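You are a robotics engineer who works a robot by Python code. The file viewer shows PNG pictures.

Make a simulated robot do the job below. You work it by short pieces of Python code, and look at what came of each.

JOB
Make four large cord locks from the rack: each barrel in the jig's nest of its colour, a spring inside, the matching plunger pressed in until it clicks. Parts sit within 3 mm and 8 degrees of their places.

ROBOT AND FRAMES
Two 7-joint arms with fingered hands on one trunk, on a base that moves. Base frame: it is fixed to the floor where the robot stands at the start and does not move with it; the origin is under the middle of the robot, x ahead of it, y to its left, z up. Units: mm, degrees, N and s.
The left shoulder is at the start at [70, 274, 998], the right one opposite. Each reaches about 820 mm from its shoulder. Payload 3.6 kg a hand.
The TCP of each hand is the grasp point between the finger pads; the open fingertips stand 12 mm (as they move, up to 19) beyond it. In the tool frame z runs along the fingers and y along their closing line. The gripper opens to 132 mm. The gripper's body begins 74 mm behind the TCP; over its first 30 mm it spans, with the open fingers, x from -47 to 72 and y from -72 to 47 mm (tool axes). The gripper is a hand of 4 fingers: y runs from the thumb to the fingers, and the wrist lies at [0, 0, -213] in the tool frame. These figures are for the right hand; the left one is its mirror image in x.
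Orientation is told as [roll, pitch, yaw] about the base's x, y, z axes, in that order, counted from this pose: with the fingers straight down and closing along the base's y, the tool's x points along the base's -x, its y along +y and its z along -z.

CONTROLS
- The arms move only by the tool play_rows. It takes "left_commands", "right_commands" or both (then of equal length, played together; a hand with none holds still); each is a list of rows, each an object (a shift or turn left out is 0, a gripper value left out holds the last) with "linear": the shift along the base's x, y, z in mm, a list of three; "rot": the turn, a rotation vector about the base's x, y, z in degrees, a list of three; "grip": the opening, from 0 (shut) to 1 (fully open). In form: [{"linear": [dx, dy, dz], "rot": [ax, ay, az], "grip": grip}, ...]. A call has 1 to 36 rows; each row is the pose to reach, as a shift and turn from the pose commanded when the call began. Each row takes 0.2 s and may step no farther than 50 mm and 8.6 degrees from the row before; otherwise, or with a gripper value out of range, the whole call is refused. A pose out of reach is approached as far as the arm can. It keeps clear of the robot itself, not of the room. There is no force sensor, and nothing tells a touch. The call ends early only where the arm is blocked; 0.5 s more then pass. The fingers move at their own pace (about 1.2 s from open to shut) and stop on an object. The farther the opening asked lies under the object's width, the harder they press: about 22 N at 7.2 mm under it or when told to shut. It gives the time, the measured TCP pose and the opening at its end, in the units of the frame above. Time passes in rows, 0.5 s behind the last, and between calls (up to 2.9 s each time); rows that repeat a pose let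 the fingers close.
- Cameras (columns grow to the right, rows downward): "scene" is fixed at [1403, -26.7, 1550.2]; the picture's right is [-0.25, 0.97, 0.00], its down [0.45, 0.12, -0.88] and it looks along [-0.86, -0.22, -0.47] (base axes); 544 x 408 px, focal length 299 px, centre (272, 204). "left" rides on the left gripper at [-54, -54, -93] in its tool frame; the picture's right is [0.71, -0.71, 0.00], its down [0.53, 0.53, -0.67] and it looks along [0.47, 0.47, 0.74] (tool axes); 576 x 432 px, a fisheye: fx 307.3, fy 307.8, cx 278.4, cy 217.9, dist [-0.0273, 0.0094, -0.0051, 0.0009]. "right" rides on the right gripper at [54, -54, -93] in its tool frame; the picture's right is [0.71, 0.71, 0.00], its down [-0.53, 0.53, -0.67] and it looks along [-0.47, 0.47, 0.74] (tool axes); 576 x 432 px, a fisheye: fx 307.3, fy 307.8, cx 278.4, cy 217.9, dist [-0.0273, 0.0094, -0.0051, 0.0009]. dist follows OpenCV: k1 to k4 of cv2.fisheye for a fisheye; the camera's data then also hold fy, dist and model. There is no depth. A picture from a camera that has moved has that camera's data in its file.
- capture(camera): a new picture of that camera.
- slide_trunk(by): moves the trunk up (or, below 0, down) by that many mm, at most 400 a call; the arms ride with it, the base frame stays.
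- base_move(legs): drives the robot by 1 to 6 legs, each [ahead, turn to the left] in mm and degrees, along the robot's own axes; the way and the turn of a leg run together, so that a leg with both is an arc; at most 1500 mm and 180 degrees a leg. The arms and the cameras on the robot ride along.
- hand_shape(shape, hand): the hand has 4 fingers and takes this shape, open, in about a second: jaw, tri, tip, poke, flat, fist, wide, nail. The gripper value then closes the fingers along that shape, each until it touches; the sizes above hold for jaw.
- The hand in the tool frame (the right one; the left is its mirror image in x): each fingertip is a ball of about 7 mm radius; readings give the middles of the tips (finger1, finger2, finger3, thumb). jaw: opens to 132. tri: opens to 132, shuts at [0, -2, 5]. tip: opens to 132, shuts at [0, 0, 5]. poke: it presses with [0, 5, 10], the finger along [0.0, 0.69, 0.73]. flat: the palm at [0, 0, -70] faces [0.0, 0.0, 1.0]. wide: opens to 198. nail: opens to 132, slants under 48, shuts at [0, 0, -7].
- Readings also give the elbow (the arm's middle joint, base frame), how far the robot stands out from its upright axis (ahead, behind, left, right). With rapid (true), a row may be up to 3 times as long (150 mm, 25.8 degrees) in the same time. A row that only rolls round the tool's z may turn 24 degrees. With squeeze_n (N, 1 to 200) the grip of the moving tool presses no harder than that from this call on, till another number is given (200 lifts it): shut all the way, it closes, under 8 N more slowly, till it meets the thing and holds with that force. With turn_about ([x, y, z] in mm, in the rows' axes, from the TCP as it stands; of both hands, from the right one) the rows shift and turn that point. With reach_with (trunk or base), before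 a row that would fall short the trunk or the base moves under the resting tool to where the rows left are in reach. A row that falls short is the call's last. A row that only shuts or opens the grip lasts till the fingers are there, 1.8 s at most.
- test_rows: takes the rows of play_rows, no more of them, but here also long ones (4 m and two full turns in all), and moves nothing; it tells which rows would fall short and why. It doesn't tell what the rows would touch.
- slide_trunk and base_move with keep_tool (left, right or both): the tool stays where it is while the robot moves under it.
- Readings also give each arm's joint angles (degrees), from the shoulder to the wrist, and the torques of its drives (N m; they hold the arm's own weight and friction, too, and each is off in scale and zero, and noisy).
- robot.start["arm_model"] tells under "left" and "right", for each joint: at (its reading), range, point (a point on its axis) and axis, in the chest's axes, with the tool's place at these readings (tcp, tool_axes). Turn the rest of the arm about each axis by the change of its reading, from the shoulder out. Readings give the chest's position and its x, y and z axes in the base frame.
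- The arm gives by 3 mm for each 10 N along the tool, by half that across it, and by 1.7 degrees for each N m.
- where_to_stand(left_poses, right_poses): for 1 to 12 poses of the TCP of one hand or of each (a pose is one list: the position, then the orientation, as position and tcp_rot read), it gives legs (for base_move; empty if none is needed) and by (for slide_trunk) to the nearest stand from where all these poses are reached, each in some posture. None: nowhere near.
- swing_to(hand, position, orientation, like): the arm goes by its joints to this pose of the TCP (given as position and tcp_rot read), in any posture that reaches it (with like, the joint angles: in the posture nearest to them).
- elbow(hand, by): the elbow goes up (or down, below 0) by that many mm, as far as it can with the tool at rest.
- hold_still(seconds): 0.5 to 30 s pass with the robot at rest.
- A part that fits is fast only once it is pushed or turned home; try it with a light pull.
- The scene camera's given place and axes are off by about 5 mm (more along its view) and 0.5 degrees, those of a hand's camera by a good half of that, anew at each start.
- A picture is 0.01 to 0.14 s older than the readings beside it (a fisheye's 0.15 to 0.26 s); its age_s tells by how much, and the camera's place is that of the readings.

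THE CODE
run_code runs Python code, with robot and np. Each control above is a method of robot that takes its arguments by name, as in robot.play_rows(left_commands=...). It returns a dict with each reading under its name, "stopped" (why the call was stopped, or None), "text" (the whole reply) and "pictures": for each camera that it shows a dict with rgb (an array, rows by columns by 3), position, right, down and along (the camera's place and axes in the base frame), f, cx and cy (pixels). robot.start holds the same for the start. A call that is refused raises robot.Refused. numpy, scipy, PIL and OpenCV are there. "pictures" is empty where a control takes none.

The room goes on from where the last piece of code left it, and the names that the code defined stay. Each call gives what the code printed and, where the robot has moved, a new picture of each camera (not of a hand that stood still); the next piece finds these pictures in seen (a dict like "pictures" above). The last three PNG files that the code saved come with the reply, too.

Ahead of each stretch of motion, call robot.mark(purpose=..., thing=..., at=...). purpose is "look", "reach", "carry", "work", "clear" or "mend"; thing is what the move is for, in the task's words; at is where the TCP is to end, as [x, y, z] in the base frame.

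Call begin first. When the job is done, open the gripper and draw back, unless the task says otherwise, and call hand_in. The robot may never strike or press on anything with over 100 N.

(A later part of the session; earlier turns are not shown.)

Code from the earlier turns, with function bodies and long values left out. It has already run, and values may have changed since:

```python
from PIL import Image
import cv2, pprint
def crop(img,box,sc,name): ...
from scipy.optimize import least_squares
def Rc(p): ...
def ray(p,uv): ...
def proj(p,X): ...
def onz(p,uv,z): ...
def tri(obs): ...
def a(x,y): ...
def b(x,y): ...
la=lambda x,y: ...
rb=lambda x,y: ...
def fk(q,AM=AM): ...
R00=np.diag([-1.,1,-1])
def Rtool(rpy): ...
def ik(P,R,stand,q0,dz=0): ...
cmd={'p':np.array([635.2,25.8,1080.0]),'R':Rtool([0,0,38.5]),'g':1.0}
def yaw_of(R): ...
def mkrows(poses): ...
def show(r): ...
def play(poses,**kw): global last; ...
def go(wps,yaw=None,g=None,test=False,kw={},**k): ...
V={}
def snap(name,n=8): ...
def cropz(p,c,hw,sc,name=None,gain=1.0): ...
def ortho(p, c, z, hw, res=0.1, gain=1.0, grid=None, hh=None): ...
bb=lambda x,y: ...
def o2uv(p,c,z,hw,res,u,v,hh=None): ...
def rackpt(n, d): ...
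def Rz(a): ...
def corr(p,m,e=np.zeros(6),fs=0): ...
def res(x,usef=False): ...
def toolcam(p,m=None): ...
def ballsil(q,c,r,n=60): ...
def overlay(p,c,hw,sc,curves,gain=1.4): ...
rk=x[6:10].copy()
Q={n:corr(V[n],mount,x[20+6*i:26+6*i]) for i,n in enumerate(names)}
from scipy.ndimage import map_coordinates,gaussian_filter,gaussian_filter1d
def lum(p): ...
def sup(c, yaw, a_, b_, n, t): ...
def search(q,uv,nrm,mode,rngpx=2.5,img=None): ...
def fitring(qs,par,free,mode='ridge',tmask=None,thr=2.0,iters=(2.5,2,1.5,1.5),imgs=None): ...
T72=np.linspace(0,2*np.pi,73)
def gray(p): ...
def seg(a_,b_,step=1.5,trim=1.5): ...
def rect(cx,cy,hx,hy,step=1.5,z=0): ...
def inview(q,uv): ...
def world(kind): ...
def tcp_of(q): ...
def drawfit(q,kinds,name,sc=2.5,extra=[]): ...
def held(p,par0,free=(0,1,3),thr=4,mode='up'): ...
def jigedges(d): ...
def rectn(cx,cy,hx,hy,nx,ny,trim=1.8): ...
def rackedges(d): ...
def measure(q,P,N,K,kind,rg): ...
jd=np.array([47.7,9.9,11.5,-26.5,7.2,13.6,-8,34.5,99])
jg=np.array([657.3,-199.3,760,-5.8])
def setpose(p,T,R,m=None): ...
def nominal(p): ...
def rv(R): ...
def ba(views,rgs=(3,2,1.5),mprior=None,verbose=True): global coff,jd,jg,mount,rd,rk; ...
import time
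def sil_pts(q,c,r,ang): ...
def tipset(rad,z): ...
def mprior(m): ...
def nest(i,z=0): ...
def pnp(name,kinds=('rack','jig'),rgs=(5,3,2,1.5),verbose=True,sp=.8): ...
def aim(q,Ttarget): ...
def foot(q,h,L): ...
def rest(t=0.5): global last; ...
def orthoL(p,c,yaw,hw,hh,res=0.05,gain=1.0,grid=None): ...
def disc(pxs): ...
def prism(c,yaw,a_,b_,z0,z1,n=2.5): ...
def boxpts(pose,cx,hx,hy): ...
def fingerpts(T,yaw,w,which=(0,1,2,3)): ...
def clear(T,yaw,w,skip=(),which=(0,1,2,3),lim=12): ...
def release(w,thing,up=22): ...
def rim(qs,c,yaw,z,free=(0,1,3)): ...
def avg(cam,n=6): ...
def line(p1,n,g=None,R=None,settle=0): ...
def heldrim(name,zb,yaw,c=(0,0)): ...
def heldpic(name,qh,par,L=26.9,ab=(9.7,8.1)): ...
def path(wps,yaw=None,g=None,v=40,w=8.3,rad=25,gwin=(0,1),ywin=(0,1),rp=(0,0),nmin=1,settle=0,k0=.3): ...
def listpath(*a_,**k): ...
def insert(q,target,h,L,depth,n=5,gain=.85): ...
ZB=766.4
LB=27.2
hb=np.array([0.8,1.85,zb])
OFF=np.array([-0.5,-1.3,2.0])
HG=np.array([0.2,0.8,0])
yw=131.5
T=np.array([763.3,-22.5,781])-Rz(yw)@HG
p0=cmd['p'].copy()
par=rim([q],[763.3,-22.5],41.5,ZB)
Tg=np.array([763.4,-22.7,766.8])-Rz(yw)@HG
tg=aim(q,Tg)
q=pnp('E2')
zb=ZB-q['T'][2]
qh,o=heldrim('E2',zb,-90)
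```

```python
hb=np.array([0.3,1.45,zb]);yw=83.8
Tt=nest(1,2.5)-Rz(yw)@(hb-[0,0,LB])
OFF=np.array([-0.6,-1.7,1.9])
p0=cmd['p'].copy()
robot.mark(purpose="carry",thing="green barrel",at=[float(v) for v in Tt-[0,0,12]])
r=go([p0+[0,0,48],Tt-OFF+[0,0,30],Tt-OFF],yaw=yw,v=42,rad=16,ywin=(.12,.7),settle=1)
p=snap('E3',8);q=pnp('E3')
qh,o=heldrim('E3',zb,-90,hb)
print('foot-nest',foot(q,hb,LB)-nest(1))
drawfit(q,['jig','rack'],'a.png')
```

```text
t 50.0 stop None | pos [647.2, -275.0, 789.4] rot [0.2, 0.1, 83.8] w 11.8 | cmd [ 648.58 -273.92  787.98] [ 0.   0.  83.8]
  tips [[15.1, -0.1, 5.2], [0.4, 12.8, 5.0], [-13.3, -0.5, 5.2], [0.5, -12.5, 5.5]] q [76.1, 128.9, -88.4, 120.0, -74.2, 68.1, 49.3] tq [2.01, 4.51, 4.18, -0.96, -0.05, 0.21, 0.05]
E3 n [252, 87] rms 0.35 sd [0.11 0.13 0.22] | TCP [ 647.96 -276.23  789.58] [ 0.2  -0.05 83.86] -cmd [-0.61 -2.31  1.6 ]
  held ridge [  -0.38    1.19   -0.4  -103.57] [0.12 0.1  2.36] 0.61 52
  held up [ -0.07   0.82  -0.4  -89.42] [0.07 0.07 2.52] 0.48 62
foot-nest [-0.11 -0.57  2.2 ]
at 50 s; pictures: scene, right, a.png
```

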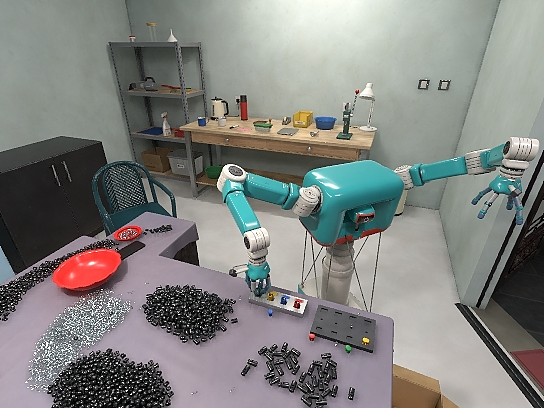

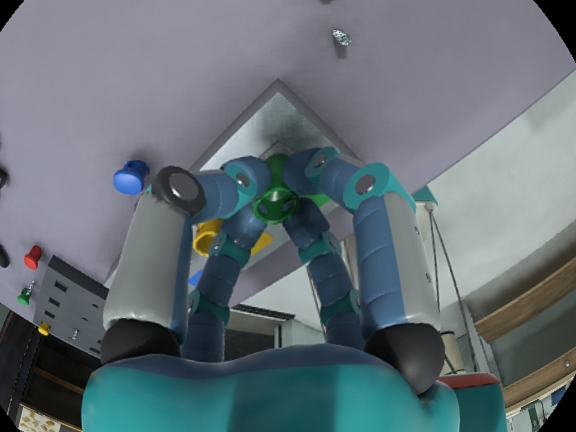

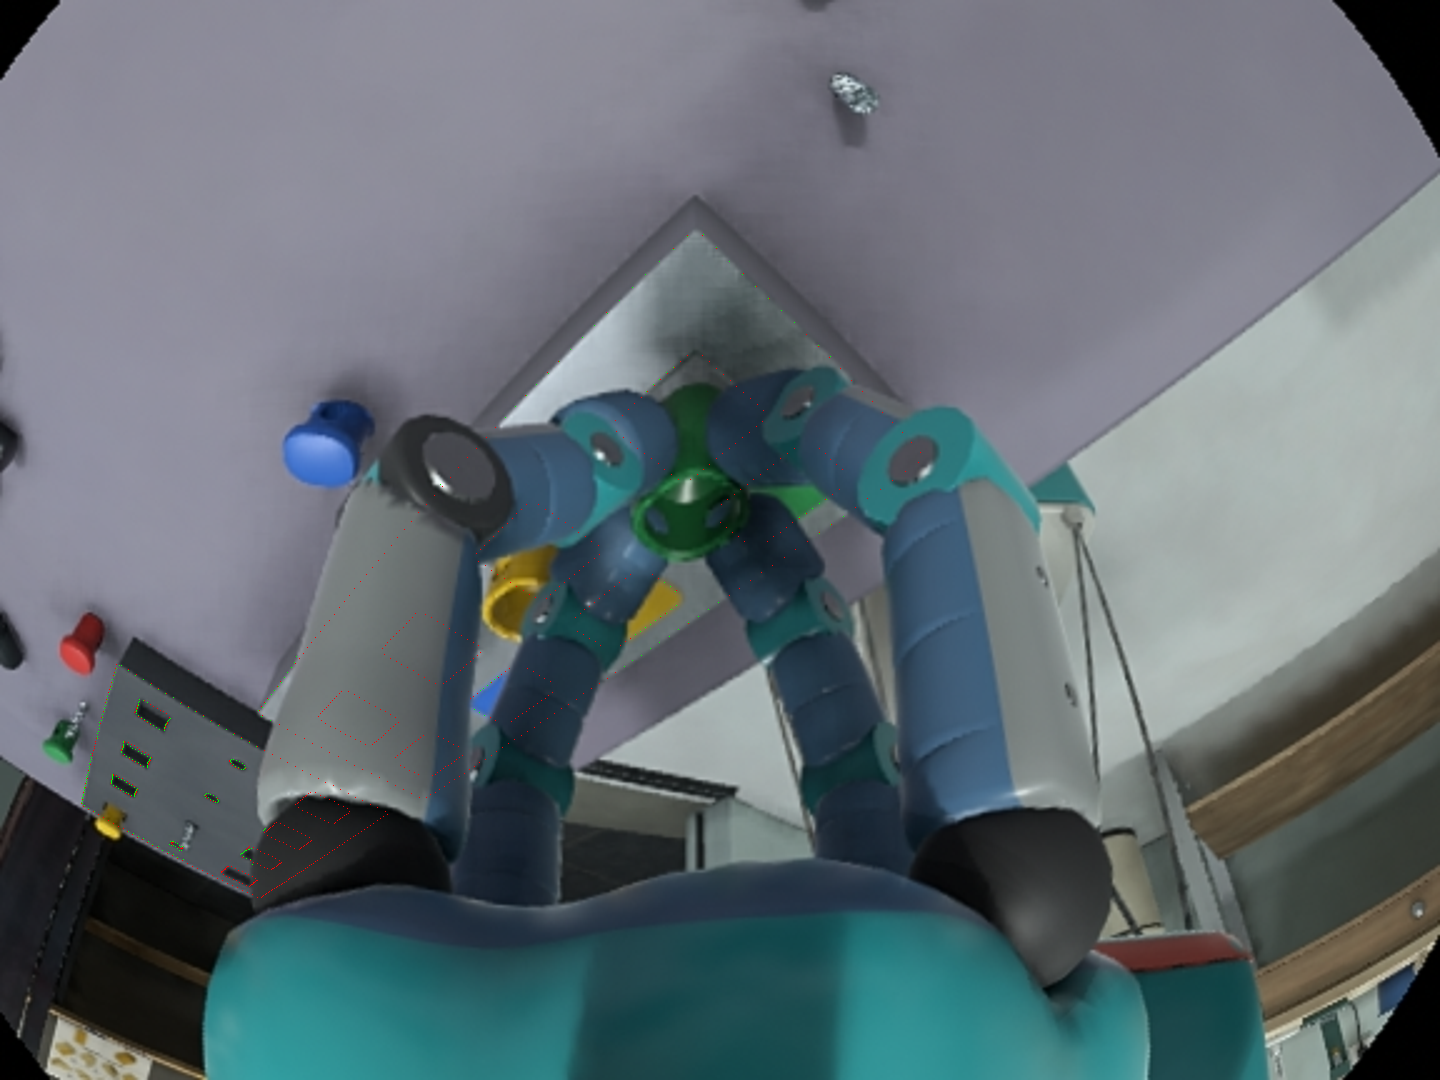

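```python
robot.mark(purpose="carry",thing="green barrel",at=[float(v) for v in nest(1,18)])
r=play(insert(q,nest(1),hb,LB,9.7,gain=.3))
p=snap('E4',12);q=pnp('E4');print('foot-nest',foot(q,hb,LB)-nest(1))
Image.fromarray(np.hstack([cropz(V[k],(274,185),55,8,gain=1.6) for k in ['E3','E4']])).save('b.png')
SP={'s1':[667,-340],'s2':[771,11],'s3':[700.5,53],'s4':[636,76]}
def springpics(k,vs,hw=18,sc=10):
    c=np.r_[SP[k][:2],750]
    return np.hstack([overlay(Q[v],proj(Q[v],c),hw,sc,[(proj(Q[v],np.array([np.r_[SP[k][:2],z] for z in (739.2,760)])),(255,0,0))],1.2) for v in vs])
Image.fromarray(np.vstack([springpics('s1',['E3','E4','C3','C4']),springpics('s2',['A1','D1','D2','E2']),springpics('s3',['A1','A2','A4','C1']),springpics('s4',['A1','A2','A4','R2'])])).save('a.png')
```

```text
t 51.6 stop None | pos [647.9, -275.3, 779.3] rot [0.2, 0.1, 83.8] w 11.5 | cmd [ 648.61 -273.75  776.08] [ 0.   0.  83.8]
  tips [[15.1, -0.1, 5.2], [0.4, 12.8, 5.0], [-13.3, -0.5, 5.2], [0.5, -12.5, 5.5]] q [75.1, 128.2, -89.6, 120.1, -75.1, 65.9, 49.6] tq [1.3, 5.2, 3.74, -1.07, -0.1, 0.33, 0.01]
E4 n [222, 80] rms 0.31 sd [0.1  0.12 0.21] | TCP [ 647.67 -275.78  777.89] [ 0.24  0.03 83.87] -cmd [-0.94 -2.03  1.81]
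foot-nest [-0.42 -0.16 -9.48]
at 52 s; pictures: scene, right, b.png, a.png
```

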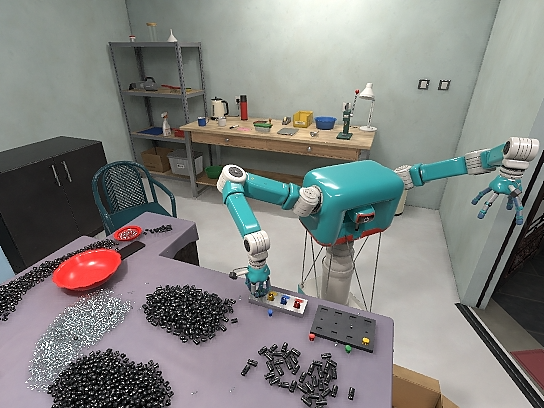

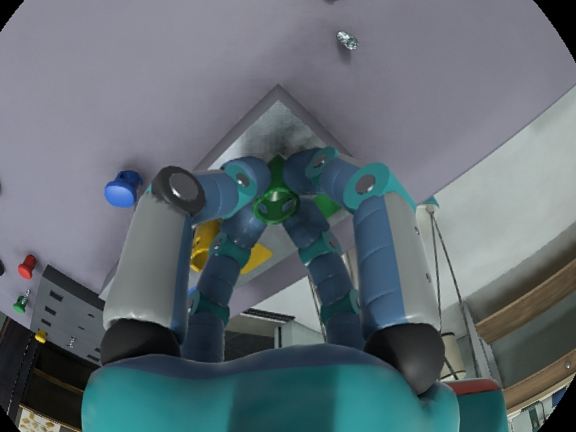

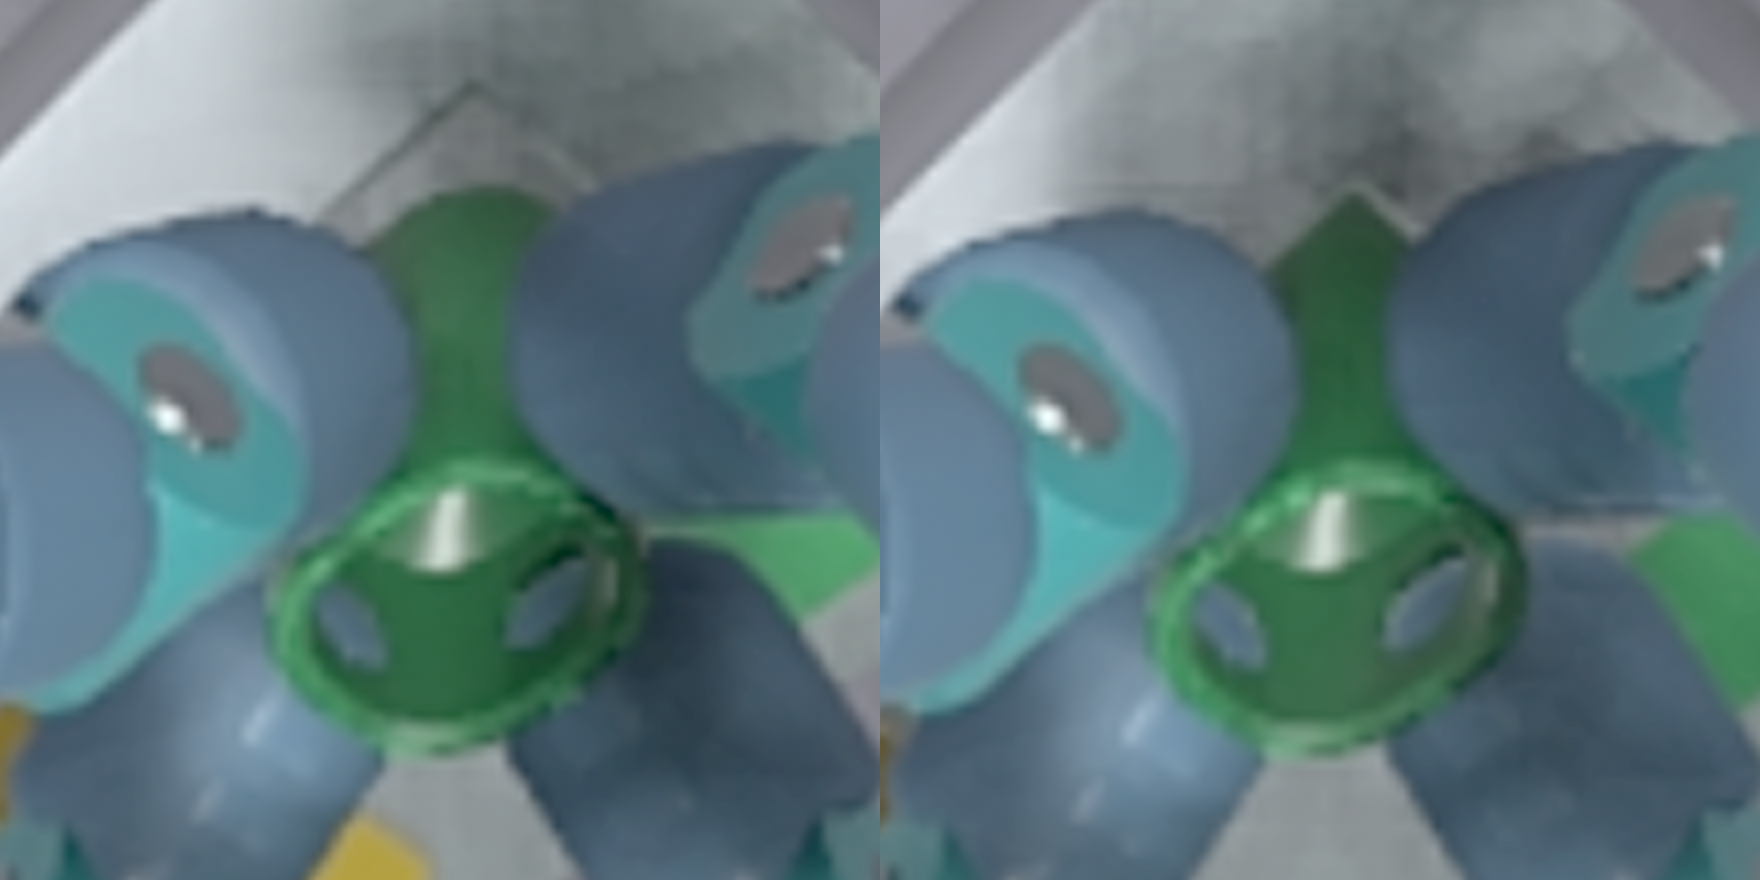

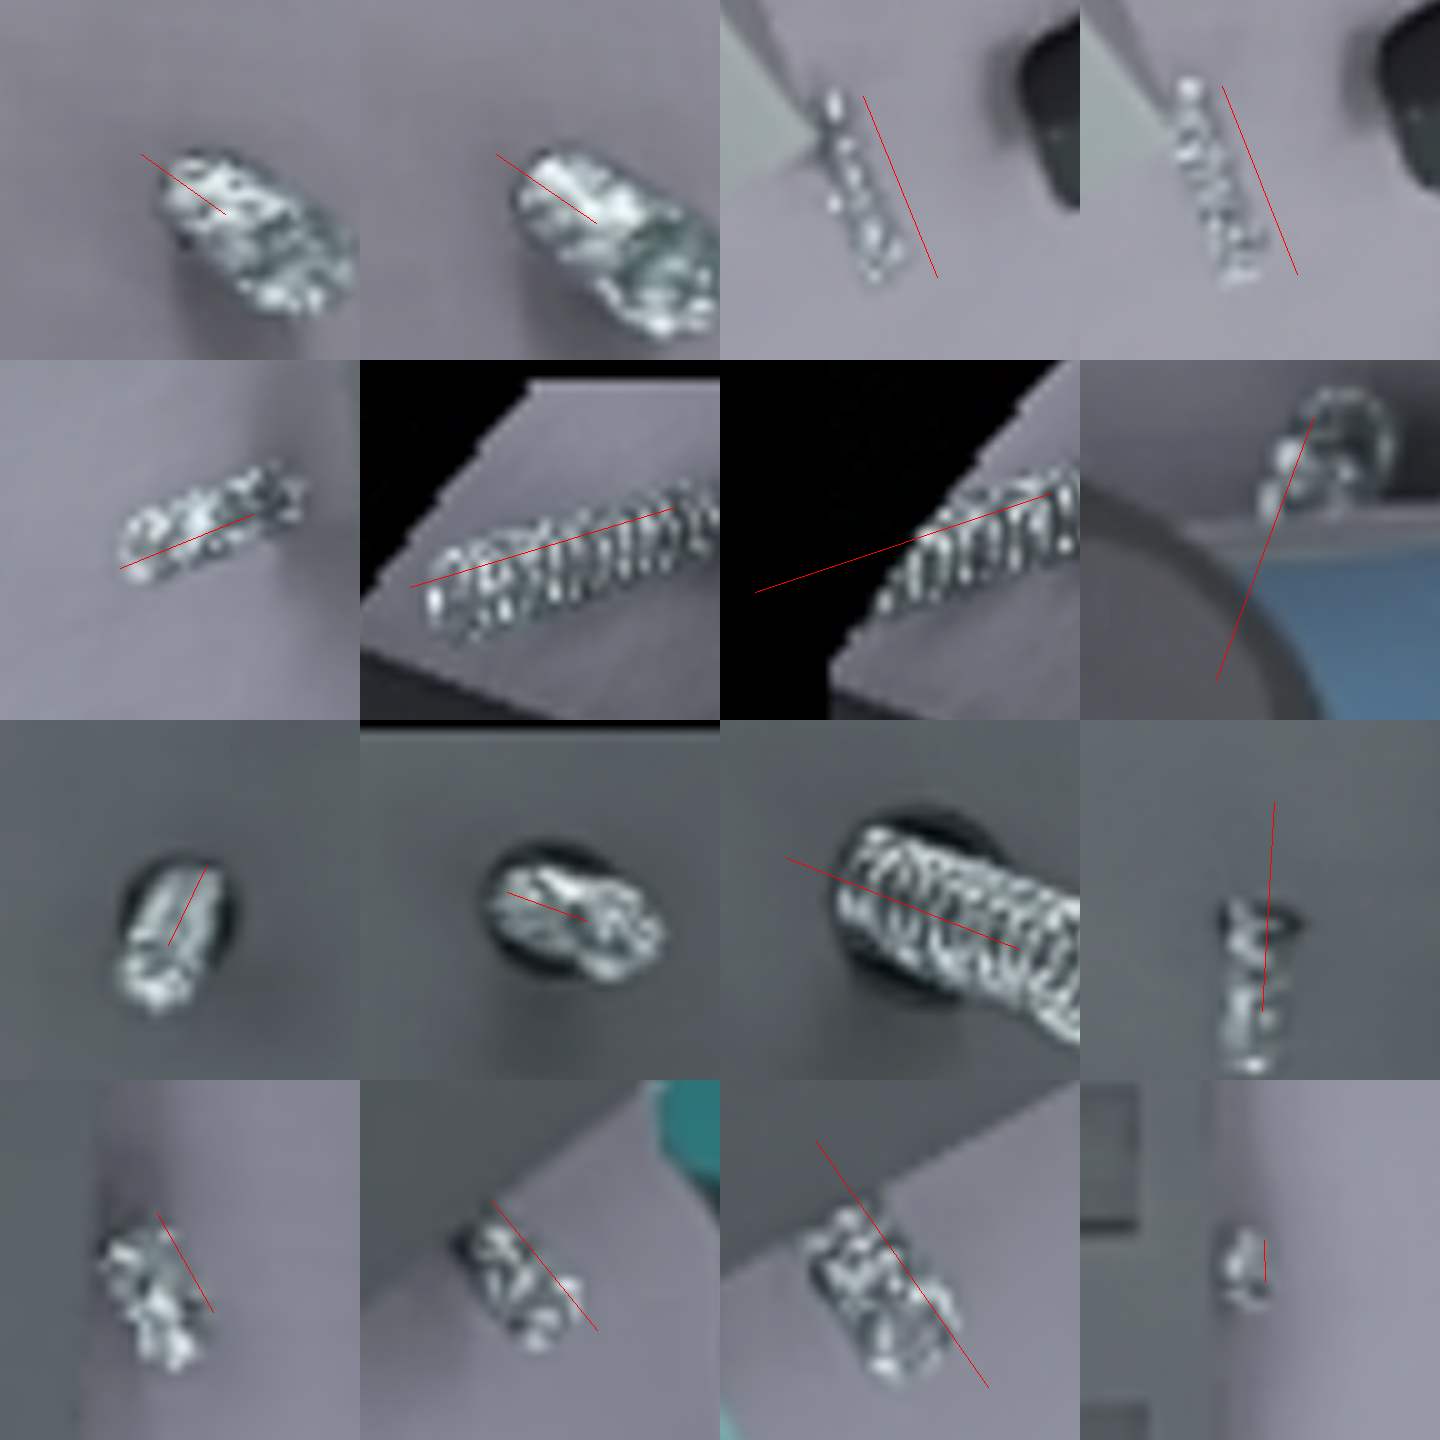

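```python
def tile(k,v,uv):
    c=proj(Q[v],np.r_[SP[k][:2],750]);return (round(c[0])-18+(uv[0]+.5)/10-.5,round(c[1])-18+(uv[1]+.5)/10-.5)
PK={'s1':{'top':{'E3':(300,262),'E4':(313,275),'C3':(163,262),'C4':(163,260)},'bot':{'E3':(207,195),'E4':(200,198),'C3':(112,108),'C4':(108,95)}},
's2':{'top':{'A1':(150,188),'D1':(100,232)},'bot':{'A1':(277,133),'E2':(265,80)}},
's3':{'top':{'A1':(153,255),'A2':(255,215),'C1':(168,338)}},
's4':{'top':{'A1':(172,255),'A2':(187,232),'A4':(185,255),'R2':(167,210)}}}
PX={k:{e:{v:tile(k,v,uv) for v,uv in d.items()} for e,d in PK[k].items()} for k in PK}
t0=time.time()
ba(['R2','A1','A2','A4','B1','B4','C2','C3','D2','D3','E2','E3'],rgs=(2,1.5),mprior=mprior);print(time.time()-t0)
for n in ['A3','A5','B2','B5','C1','C4','D1','D4','E1','E4']: pnp(n)
for k in PX:
    for e in PX[k]: print(k,e,*tri([(Q[v],uv) for v,uv in PX[k][e].items()]))
```

```text
R2 [341, 0] [0.3, None] T [ 634.94   25.99 1079.49] [ 0.09  0.14 38.51] -nom [-0.71 -0.84  0.66] -cmd 
A1 [243, 0] [0.42, None] T [680.52  82.15 851.65] [-0.1   0.17 38.51] -nom [ 0.35  0.17 -2.05] -cmd [ 0.52 -2.85  1.65]
A2 [173, 0] [0.35, None] T [688.9  128.64 826.85] [ 0.24  0.27 83.61] -nom [-1.85 -0.65  1.15] -cmd [-1.1  -1.36  1.85]
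A4 [135, 0] [0.44, None] T [688.03 139.31 766.28] [ 0.12  0.1  92.28] -nom [0.27 0.26 0.69] -cmd [-1.67 -0.69  0.88]
B1 [216, 212] [0.28, 0.2] T [ 659.79 -176.29  816.44] [ 0.21 -0.15 84.36] -nom [-0.11  2.    0.88] -cmd [-2.21 -0.29  1.44]
B4 [206, 213] [0.27, 0.22] T [ 657.58 -177.83  788.49] [ 0.17 -0.02 83.72] -nom [-0.3  -0.07 -0.42] -cmd [-0.86 -1.37  1.23]
C2 [78, 134] [0.4, 0.32] T [731.16 -99.07 767.49] [ 0.22 -0.04 66.17] -nom [ 0.28 -0.2   0.89] -cmd [-1.64 -0.37  1.79]
C3 [110, 80] [0.26, 0.26] T [ 662.47 -129.1   790.58] [ -0.23   0.01 173.77] -nom [ 0.21  0.26 -0.04] -cmd [-0.96 -0.53  0.88]
D2 [208, 60] [0.42, 0.42] T [ 739.14 -135.82  766.68] [  0.1    0.12 162.23] -nom [-0.46  0.63  1.66] -cmd [-0.72 -0.73  1.92]
D3 [241, 158] [0.29, 0.19] T [ 654.26 -228.46  790.34] [ 0.19  0.14 84.52] -nom [-0.65 -1.07  1.53] -cmd [-0.29 -2.05  1.96]
E2 [201, 120] [0.46, 0.36] T [763.67 -22.7  766.66] [  0.1   -0.04 131.46] -nom [ 0.36 -0.98 -0.59] -cmd [-0.9  -0.54  1.96]
E3 [253, 86] [0.35, 0.27] T [ 647.73 -275.55  789.42] [ 0.23 -0.07 83.84] -nom [-1.05 -0.72  2.51] -cmd [-0.85 -1.63  1.44]
mount [ 1.84 -0.13 -0.95  0.15 -0.19  0.34] [0.2  0.39 0.54 0.06 0.07 0.07]
rack [698.21  28.72 751.89  -6.27] [0.36 0.36 0.67 0.07] [48.08 39.68 40.14  9.18 11.07  6.93  8.57 60.19 96.12] 0.06167028381313157
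jig [ 654.42 -203.18  760.09   -6.28] [1.77 0.41 0.67 0.08] [ 48.08  10.01  11.57 -26.11   7.15  13.47  -6.63  32.83  99.89]
coff [-0.97 -1.12  1.54 -0.01  0.12  0.06]
24.53086829185486
A3 n [131, 0] rms 0.38 sd [0.16 0.11 0.27] | TCP [687.85 141.16 784.01] [ 0.14  0.19 92.94] -cmd [-1.55 -0.84  1.11]
A5 n [140, 0] rms 0.46 sd [0.13 0.08 0.21] | TCP [688.11 139.47 766.49] [ 0.14  0.11 92.3 ] -cmd [-1.59 -0.53  1.09]
B2 n [200, 214] rms 0.25 sd [0.06 0.07 0.08] | TCP [ 658.47 -180.88  790.51] [ 0.18 -0.02 83.69] -cmd [-1.21 -2.28  1.6 ]
B5 n [198, 206] rms 0.27 sd [0.05 0.06 0.08] | TCP [ 656.69 -178.17  778.  ] [ 0.16 -0.02 83.73] -cmd [-1.45 -1.21  1.84]
C1 n [163, 169] rms 0.31 sd [0.08 0.1  0.14] | TCP [ 732.39 -100.44  783.7 ] [ 0.32 -0.02 66.06] -cmd [-0.76 -1.34  3.3 ]
C4 n [96, 72] rms 0.29 sd [0.08 0.08 0.16] | TCP [ 661.66 -129.86  779.15] [ -0.25  -0.02 173.65] -cmd [-1.63 -0.43  1.72]
D1 n [232, 115] rms 0.37 sd [0.11 0.11 0.16] | TCP [ 740.46 -136.49  781.04] [  0.12   0.11 162.18] -cmd [-0.39 -1.29  1.84]
D4 n [219, 139] rms 0.27 sd [0.06 0.06 0.12] | TCP [ 653.08 -226.85  777.94] [ 0.2   0.15 84.33] -cmd [-0.87 -1.    2.21]
E1 n [216, 129] rms 0.41 sd [0.12 0.12 0.15] | TCP [763.77 -21.21 781.69] [  0.16  -0.03 131.58] -cmd [-0.76 -0.39  2.69]
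E4 n [222, 80] rms 0.29 sd [0.1  0.12 0.21] | TCP [ 647.45 -275.15  777.83] [ 0.26  0.02 83.85] -cmd [-1.16 -1.4   1.74]
s1 top [ 662.38 -340.18  755.82] [array([-0.2, -0.3]), array([-0.2, -0.1]), array([-0. ,  0.2]), array([-0.2, -0.1])]
s1 bot [ 663.35 -340.04  738.38] [array([-0.4, -0.3]), array([ 0.1, -0.1]), array([-0.2, -0. ]), array([-0. ,  0.2])]
s2 top [770.08  10.02 757.12] [array([ 0.1, -0.1]), array([-0.1, -0.1])]
s2 bot [769.14   9.68 738.72] [array([ 0., -0.]), array([-0., -0.])]
s3 top [701.    52.96 765.26] [array([ 0.3, -0.3]), array([-1.1, -0.5]), array([0.4, 0.3])]
s4 top [638.92  77.69 757.67] [array([-0.3, -0.6]), array([-1.1, -0.4]), array([1. , 0.8]), array([0.2, 0.2])]
at 52 s; pictures: none, as the robot has not moved
```

```python
OFF=np.array([-0.9,-1.6,1.6])
release(26,"green barrel")
robot.mark(purpose="reach",thing="spring",at=[662.8,-340.1,759])
p0=cmd['p'].copy()
r=go([p0+[0,0,26],np.array([662.8,-340.1,803])-OFF],v=25,rad=14)
r=robot.hand_shape(shape='tip',hand='right');last=r;cmd['g']=1.0;show(r)
p=snap('F0',8);q=pnp('F0')
drawfit(q,['jig'],'a.png')
```

```text
t 52.7 stop None | pos [647.3, -276.9, 777.6] rot [0.2, 0.1, 83.8] w 24.6 | cmd [ 648.61 -273.75  776.08] [ 0.   0.  83.8]
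  tips [[19.4, 0.1, 5.1], [-0.7, 20.2, 5.9], [-19.9, -0.9, 5.5], [-0.5, -19.4, 5.2]] q [75.0, 128.2, -89.7, 120.1, -75.2, 65.8, 49.6] tq [2.36, 4.55, 4.52, -1.08, -0.01, 0.22, -0.03]
t 54.2 stop None | pos [662.8, -340.4, 803.1] rot [0.2, 0.1, 83.8] w 25.3 | cmd [ 663.7 -338.5  801.4] [ 0.   0.  83.8]
  tips [[19.4, 0.1, 5.1], [-0.7, 20.2, 5.9], [-19.9, -0.9, 5.5], [-0.5, -19.4, 5.2]] q [75.8, 133.4, -90.8, 110.8, -69.9, 69.8, 34.5] tq [1.17, 4.26, 4.74, -2.01, 0.03, 0.32, -0.02]
t 55.1 stop None | pos [662.8, -340.0, 803.1] rot [0.2, 0.1, 83.8] w 126.8 | cmd [ 663.7 -338.5  801.4] [ 0.   0.  83.8]
  tips [[89.3, 0.5, -3.1], [-0.5, 71.0, 6.0], [-87.5, -0.2, -3.5], [0.3, -72.1, 6.4]] q [75.8, 133.4, -90.8, 110.8, -70.0, 69.9, 34.6] tq [1.39, 4.58, 4.67, -1.47, 0.0, 0.2, 0.0]
F0 n [133, 138] rms 0.36 sd [0.18 0.21 0.34] | TCP [ 662.29 -339.74  802.33] [ 0.17 -0.   83.82] -cmd [-1.41 -1.24  0.93]
at 55 s; pictures: scene, right, a.png
```

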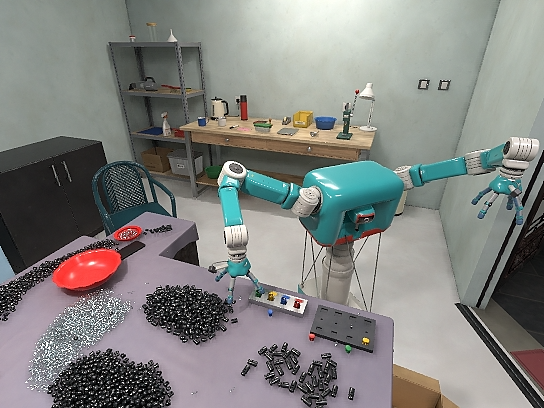

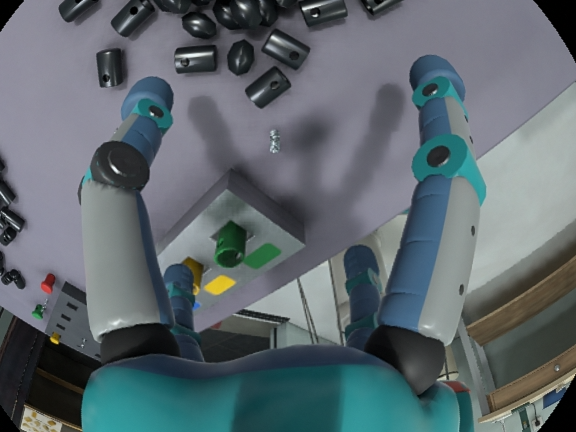

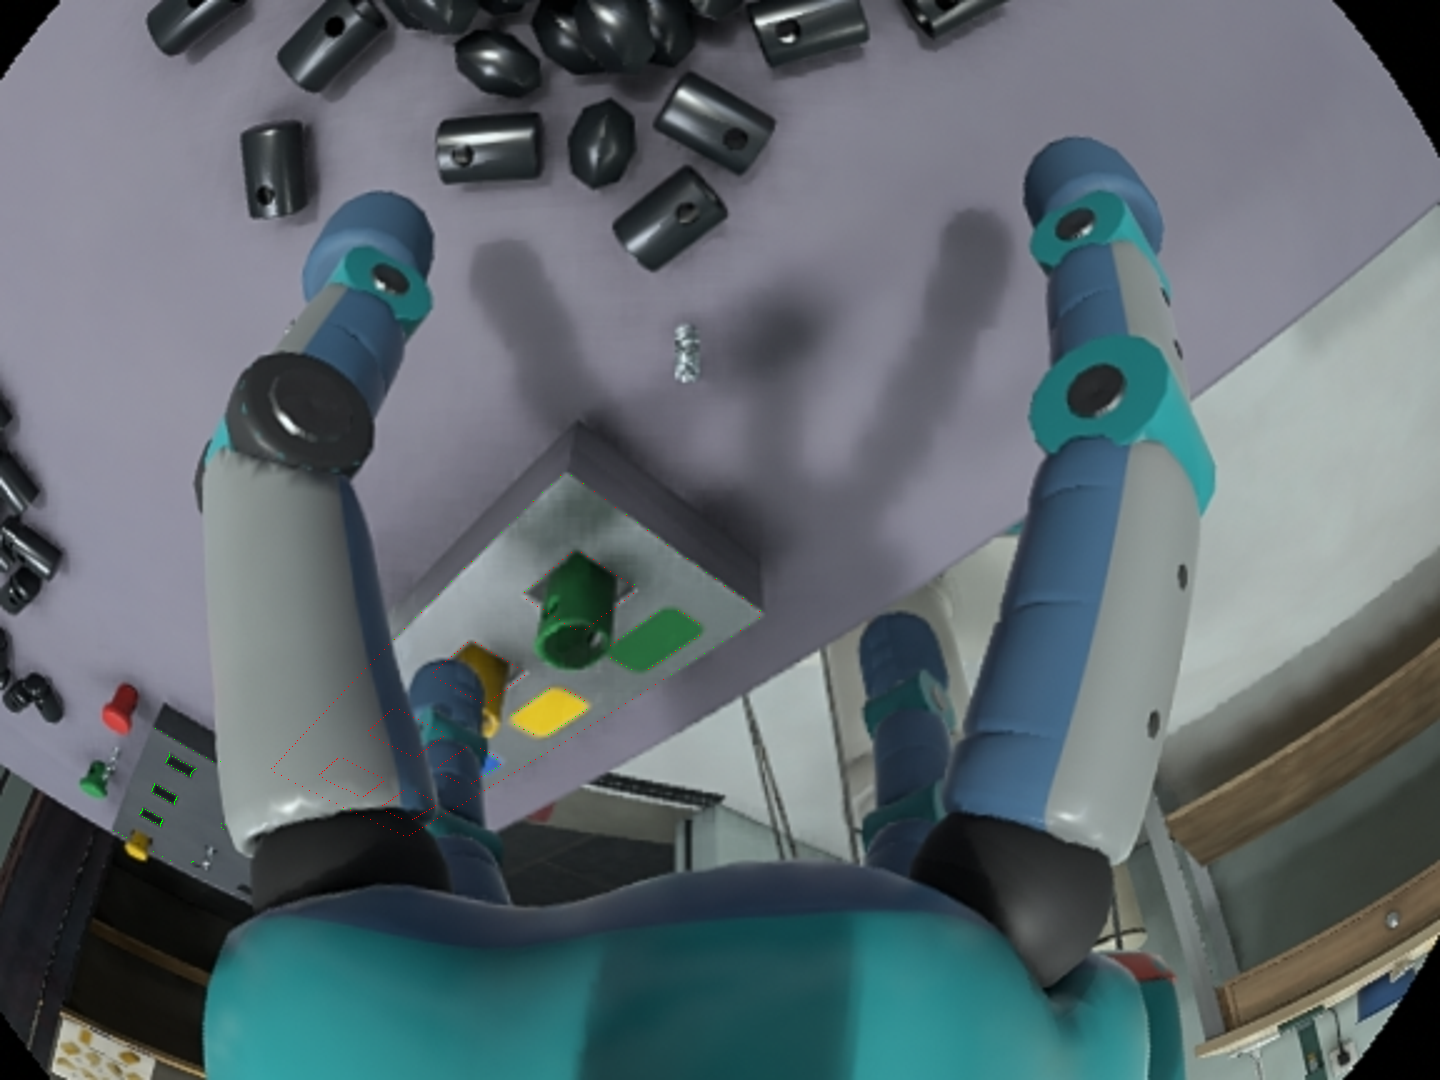

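```python
def spring_fit(qs,c,z0,z1,free=(0,1),rad=2.45):
    # fit a vertical cylinder to the sparkle of the coils
    from scipy.optimize import minimize
    from scipy.ndimage import grey_closing,grey_opening,median_filter
    D=[]
    for q in qs:
        uv=proj(q,[c[0],c[1],(z0+z1)/2]);x0,y0=int(uv[0])-32,int(uv[1])-32
        im=cv2.warpAffine(q['rgb'],np.array([[1.,0,x0],[0,1,y0]]),(64,64),flags=cv2.WARP_INVERSE_MAP,borderMode=cv2.BORDER_REPLICATE).astype(float)
        L=im@[.299,.587,.114];hp=np.abs(L-median_filter(L,11));g=im[...,1]-.5*(im[...,0]+im[...,2]);g=g-median_filter(g,21)
        f=np.clip(gaussian_filter(np.minimum(hp,35),.7)/22,0,1)*.6+np.clip(g/10,0,1)*.4
        U,W=np.meshgrid(np.arange(64)+x0,np.arange(64)+y0)
        Rr=np.array([ray(q,(u,v)) for u,v in zip(U.ravel(),W.ravel())]);D.append((q,f.ravel(),Rr))
    def mask(q,Rr,p):
        zs=np.linspace(p[2],p[3],24);o=q['position']
        P=o[:2]+Rr[:,None,:2]*((zs-o[2])[None,:]/Rr[:,2:3])[...,None]
        d=np.linalg.norm(P-p[:2],axis=2).min(1);return 1/(1+np.exp(np.clip((d-rad)/.25,-30,30)))
    p=np.array([c[0],c[1],z0,z1],float);free=list(free)
    def cost(z):
        pp=p.copy();pp[free]=z;return -sum(((f-.33)*mask(q,Rr,pp)).sum() for q,f,Rr in D)
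    r=minimize(cost,p[free],method='Nelder-Mead',options=dict(xatol=.02,fatol=.01,initial_simplex=p[free]+np.vstack([np.zeros(len(free)),np.eye(len(free))*1.0])))
    p[free]=r.x;return p
def cyl(q,p,rad=2.45,col=(255,0,0)):
    return [(proj(q,np.c_[p[0]+rad*np.cos(T72),p[1]+rad*np.sin(T72),0*T72+z]),col) for z in p[2:4]]
ZT=739.3
s1=spring_fit([Q[k] for k in ['E3','E4','F0','C4']],[662.8,-340.1],ZT,757.3,free=(0,1,2,3));print(s1)
OB={'rack':boxpts(rk,0,60.2,96.1),'jig':boxpts(jg,jd[6],jd[7],jd[8])}
for i in range(1,5): OB['n%d'%i]=prism(nest(i),-6.3,9.75,8.1,760,778)
print(clear([662.8,-340.1,759],30,18,which=(1,3),lim=30))
robot.mark(purpose="reach",thing="spring",at=[662.8,-340.1,759])
OFF=np.array([-1.2,-1.3,1.4])
T=np.array([s1[0],s1[1],773])
out,y1=path([T-OFF+[0,0,22],T-OFF],yaw=30,g=17/132,v=10,rad=5,ywin=(0,.62),gwin=(0,0.01),settle=1,k0=0)
print([(int(p[2]),int(yaw_of(R)[2])) for p,R,g in out])
```

```text
[ 662.9  -340.02  736.88  758.14]
{'jig': 7.2, 'n1': 15.5}
[(800, 75), (798, 68), (795, 60), (790, 52), (786, 44), (781, 36), (777, 29), (774, 29), (772, 29), (771, 29), (771, 29), (771, 29)]
at 55 s; pictures: none, as the robot has not moved
```

```python
r=play(out);cmd['yaw']=y1
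p=snap('F1',12);q=pnp('F1')
s1b=spring_fit([q],s1,738.5,757.5);print(s1b)
print(spring_fit([Q[k] for k in ['E3','E4','F0','F1']],s1,738.5,757.5,free=(0,1,2,3)))
drawfit(q,['jig'],'a.png')
qt=toolcam(p);tp=p['tips']
cv=cyl(q,s1b)+[(ballsil(qt,tp[i],7),(255,255,0)) for i in (1,3)]
Image.fromarray(overlay(p,(274,185),50,10,cv,1.4)).save('b.png')
```

```text
t 58.0 stop None | pos [663.4, -339.3, 774.4] rot [0.0, 0.3, 30.3] w 17.3 | cmd [ 664.1  -338.72  771.6 ] [ 0.  0. 30.]
  tips [[94.5, 0.0, -7.7], [-0.2, 13.0, 4.3], [-91.2, -0.2, -5.2], [-0.4, -15.7, 5.1]] q [68.9, 131.2, -91.2, 111.1, -69.4, 62.2, 87.8] tq [1.67, 6.72, 4.22, -1.78, 0.03, 0.22, -0.03]
F1 n [0, 109] rms 0.37 sd [0.15 0.27 0.28] | TCP [ 662.22 -340.76  773.1 ] [-0.08  0.25 30.17] -cmd [-1.87 -2.04  1.5 ]
[ 662.79 -340.57  738.5   757.5 ]
[ 662.89 -340.06  737.09  757.67]
at 58 s; pictures: scene, right, a.png, b.png
```

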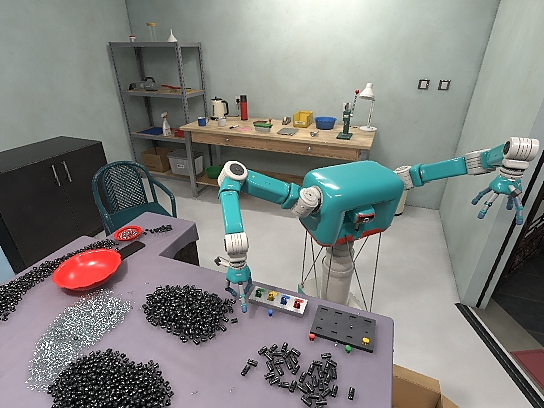

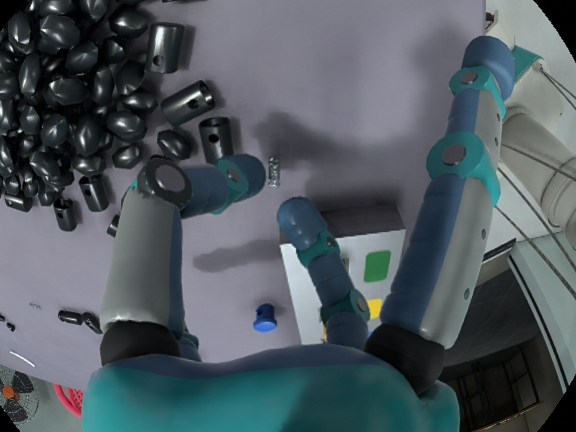

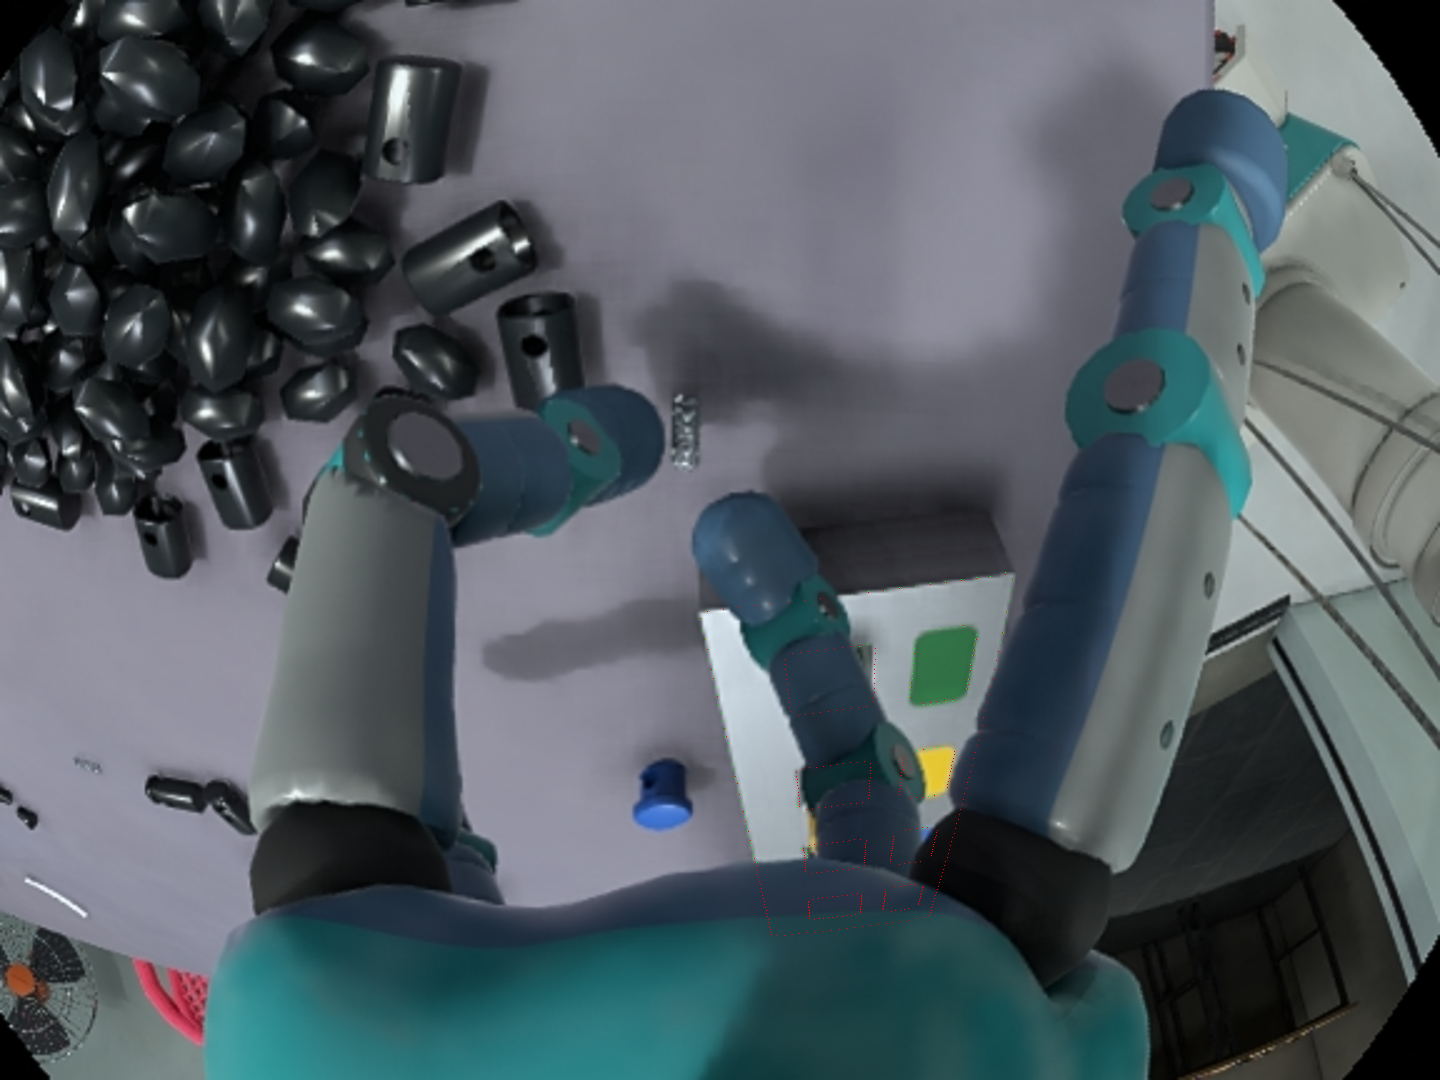

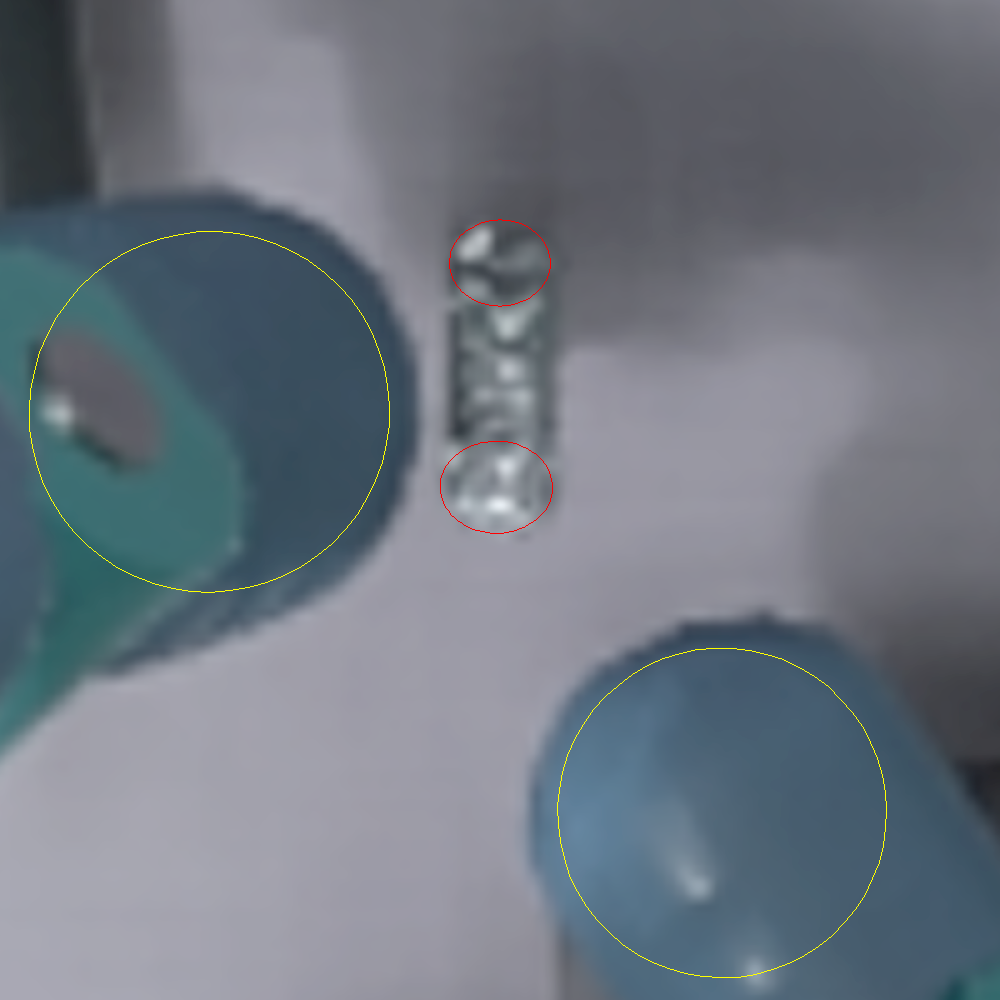

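```python
for px in [(537,305),(550,400),(505,310),(575,305),(582,385)]: print(onz(q,(px[0]/2.5,px[1]/2.5),746))
Tg=np.array([662.85,-340.4,759.6])-Rz(30)@[0.1,0.2,0]
print('thumb',fingerpts(Tg,30,17,(3,))[0][[0,6,11]])
```

```text
[ 680.45 -370.97  746.  ]
[ 685.12 -352.23  746.  ]
[ 686.21 -371.87  746.  ]
[ 674.13 -368.95  746.  ]
[ 678.3  -353.51  746.  ]
thumb [[ 671.11 -354.91  755.1 ]
 [ 673.99 -359.9   762.57]
 [ 676.39 -364.05  768.8 ]]
at 58 s; pictures: none, as the robot has not moved
```

```python
robot.mark(purpose="reach",thing="spring",at=[float(v) for v in Tg])
tg=aim(q,Tg);tg[:2]+=[0.1,-0.3]
out,y1=path([tg],yaw=22,v=6,ywin=(0,.3),k0=0,nmin=5,settle=1)
r=play(out);cmd['yaw']=y1
p=snap('F2',10);q=pnp('F2')
s1c=spring_fit([q],s1b,738.5,757.5);print(s1c,'in hand',R00@q['TR'].T@(np.r_[s1c[:2],757.5]-q['T']))
qt=toolcam(p);tp=p['tips']
cv=cyl(q,s1b)+[(ballsil(qt,tp[i],8.3),(255,255,0)) for i in (1,3)]
Image.fromarray(overlay(p,(274,185),50,10,cv,1.4)).save('b.png')
```

```text
t 59.3 stop None | pos [662.8, -341.0, 759.9] rot [-0.1, 0.0, 22.1] w 17.1 | cmd [ 664.83 -338.88  758.1 ] [ 0.  0. 22.]
  tips [[94.5, 0.0, -7.7], [-0.3, 14.6, 4.4], [-92.3, -0.4, -5.3], [-0.4, -15.7, 5.1]] q [68.9, 130.2, -93.2, 111.1, -70.4, 59.8, 96.5] tq [1.24, 6.32, 4.3, -1.58, -0.01, 0.24, 0.03]
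F2 n [0, 63] rms 0.34 sd [0.16 0.35 0.31] | TCP [ 663.21 -341.33  760.18] [-0.01 -0.04 22.1 ] -cmd [-1.63 -2.45  2.08]
[ 663.04 -340.22  738.5   757.5 ] in hand [ 0.26  1.09 -2.68]
at 59 s; pictures: scene, right, b.png
```

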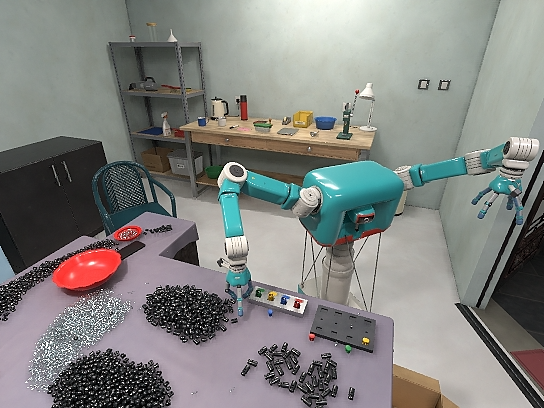

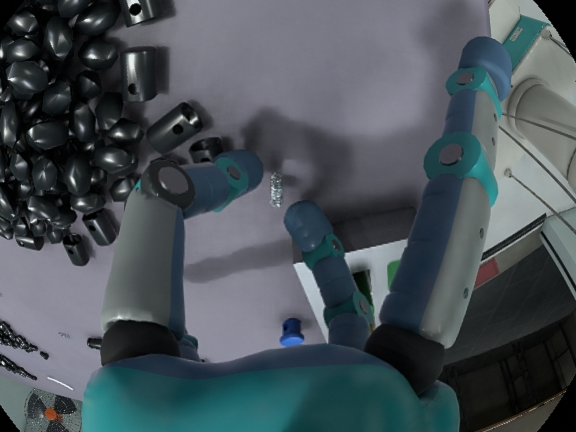

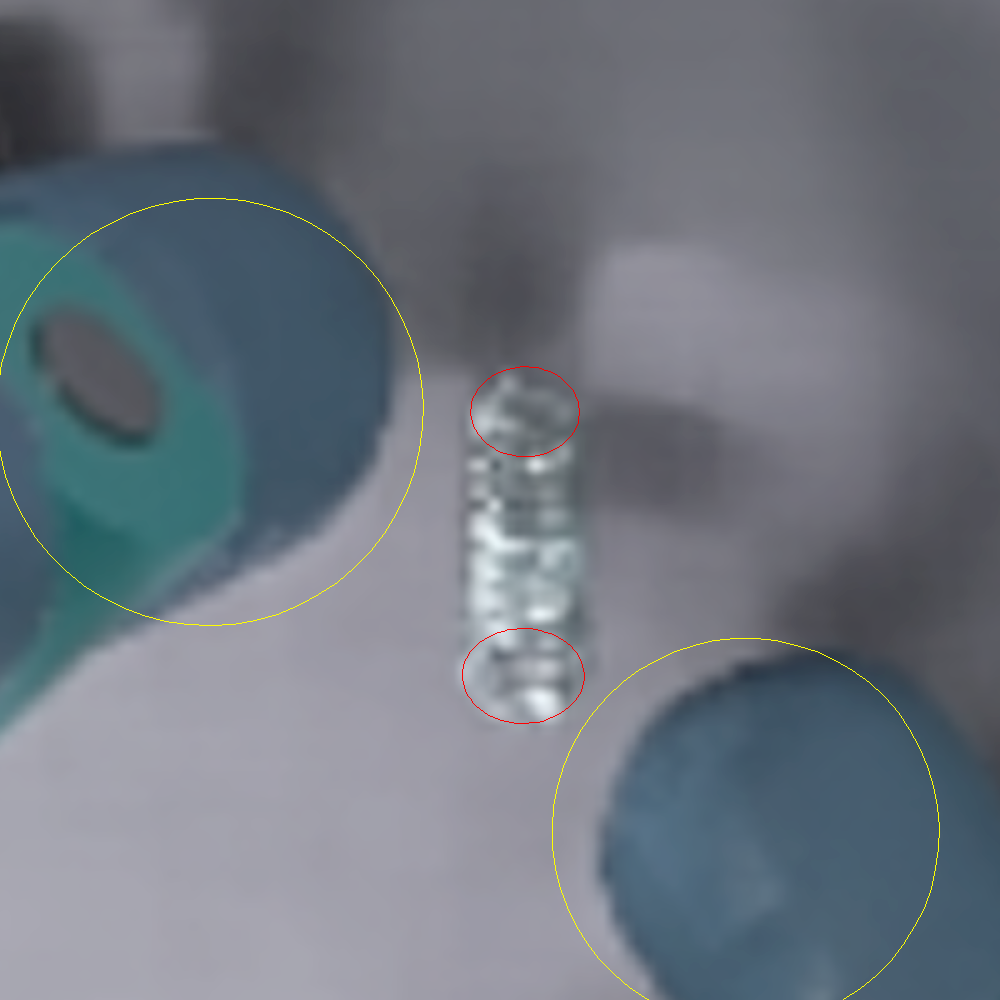

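```python
print(robot.test_rows(right_commands=[{'linear':[0,0,0]}])['text'])
p=snap('F2',6);q=pnp('F2')
def tipfit(p,init,rad=8.3):
    qt=toolcam(p);o=[]
    for i,c in init.items():
        c=np.array(c,float);an=np.linspace(-100,20,25) if i==3 else np.linspace(-20,110,25)
        if i in (0,2): an=-an if i==0 else -an
        for rg in (6,3,2):
            uv=sil_pts(qt,c,rad,an);nr=uv-proj(qt,c);nr/=np.linalg.norm(nr,axis=1)[:,None]
            mm,st=search(qt,uv,nr,'up',rg);k=st>3
            r=least_squares(lambda z:((sil_pts(qt,[z[0],z[1],c[2]],rad,an[k])-mm[k])*nr[k]).sum(1),c[:2],loss='soft_l1',f_scale=.5);c[:2]=r.x
        o.append(c)
    return o
for n,w in (('F1',14.5),('F2',17.5)):
    o=tipfit(V[n],{1:[0,w,4.8],3:[0,-w,4.8]});print(n,o)
ims=[overlay(V[n],(274,190),55,8,[(ballsil(qt,c,8.3),(255,255,0)) for c in tipfit(V[n],{1:[0,w,4.8],3:[0,-w,4.8]})],1.4) for n,w in (('F1',14.5),('F2',17.5))]
Image.fromarray(np.hstack(ims)).save('b.png')
```

```text
every row is in reach
right fingertips at the last pose, as now bent (base frame): [[577.0, -375.0, 767.0], [658.0, -326.0, 755.0], [749.0, -305.0, 766.0], [670.0, -355.0, 755.0]]
F2 n [0, 62] rms 0.35 sd [0.17 0.36 0.31] | TCP [ 663.22 -341.3   760.16] [-0.01 -0.04 22.1 ] -cmd [-1.61 -2.42  2.06]
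F1 [array([ 0.44, 13.98,  4.8 ]), array([  0.53, -15.29,   4.8 ])]
F2 [array([ 1.04, 17.28,  4.8 ]), array([  3.03, -16.78,   4.8 ])]
at 59 s; pictures: scene, b.png
```

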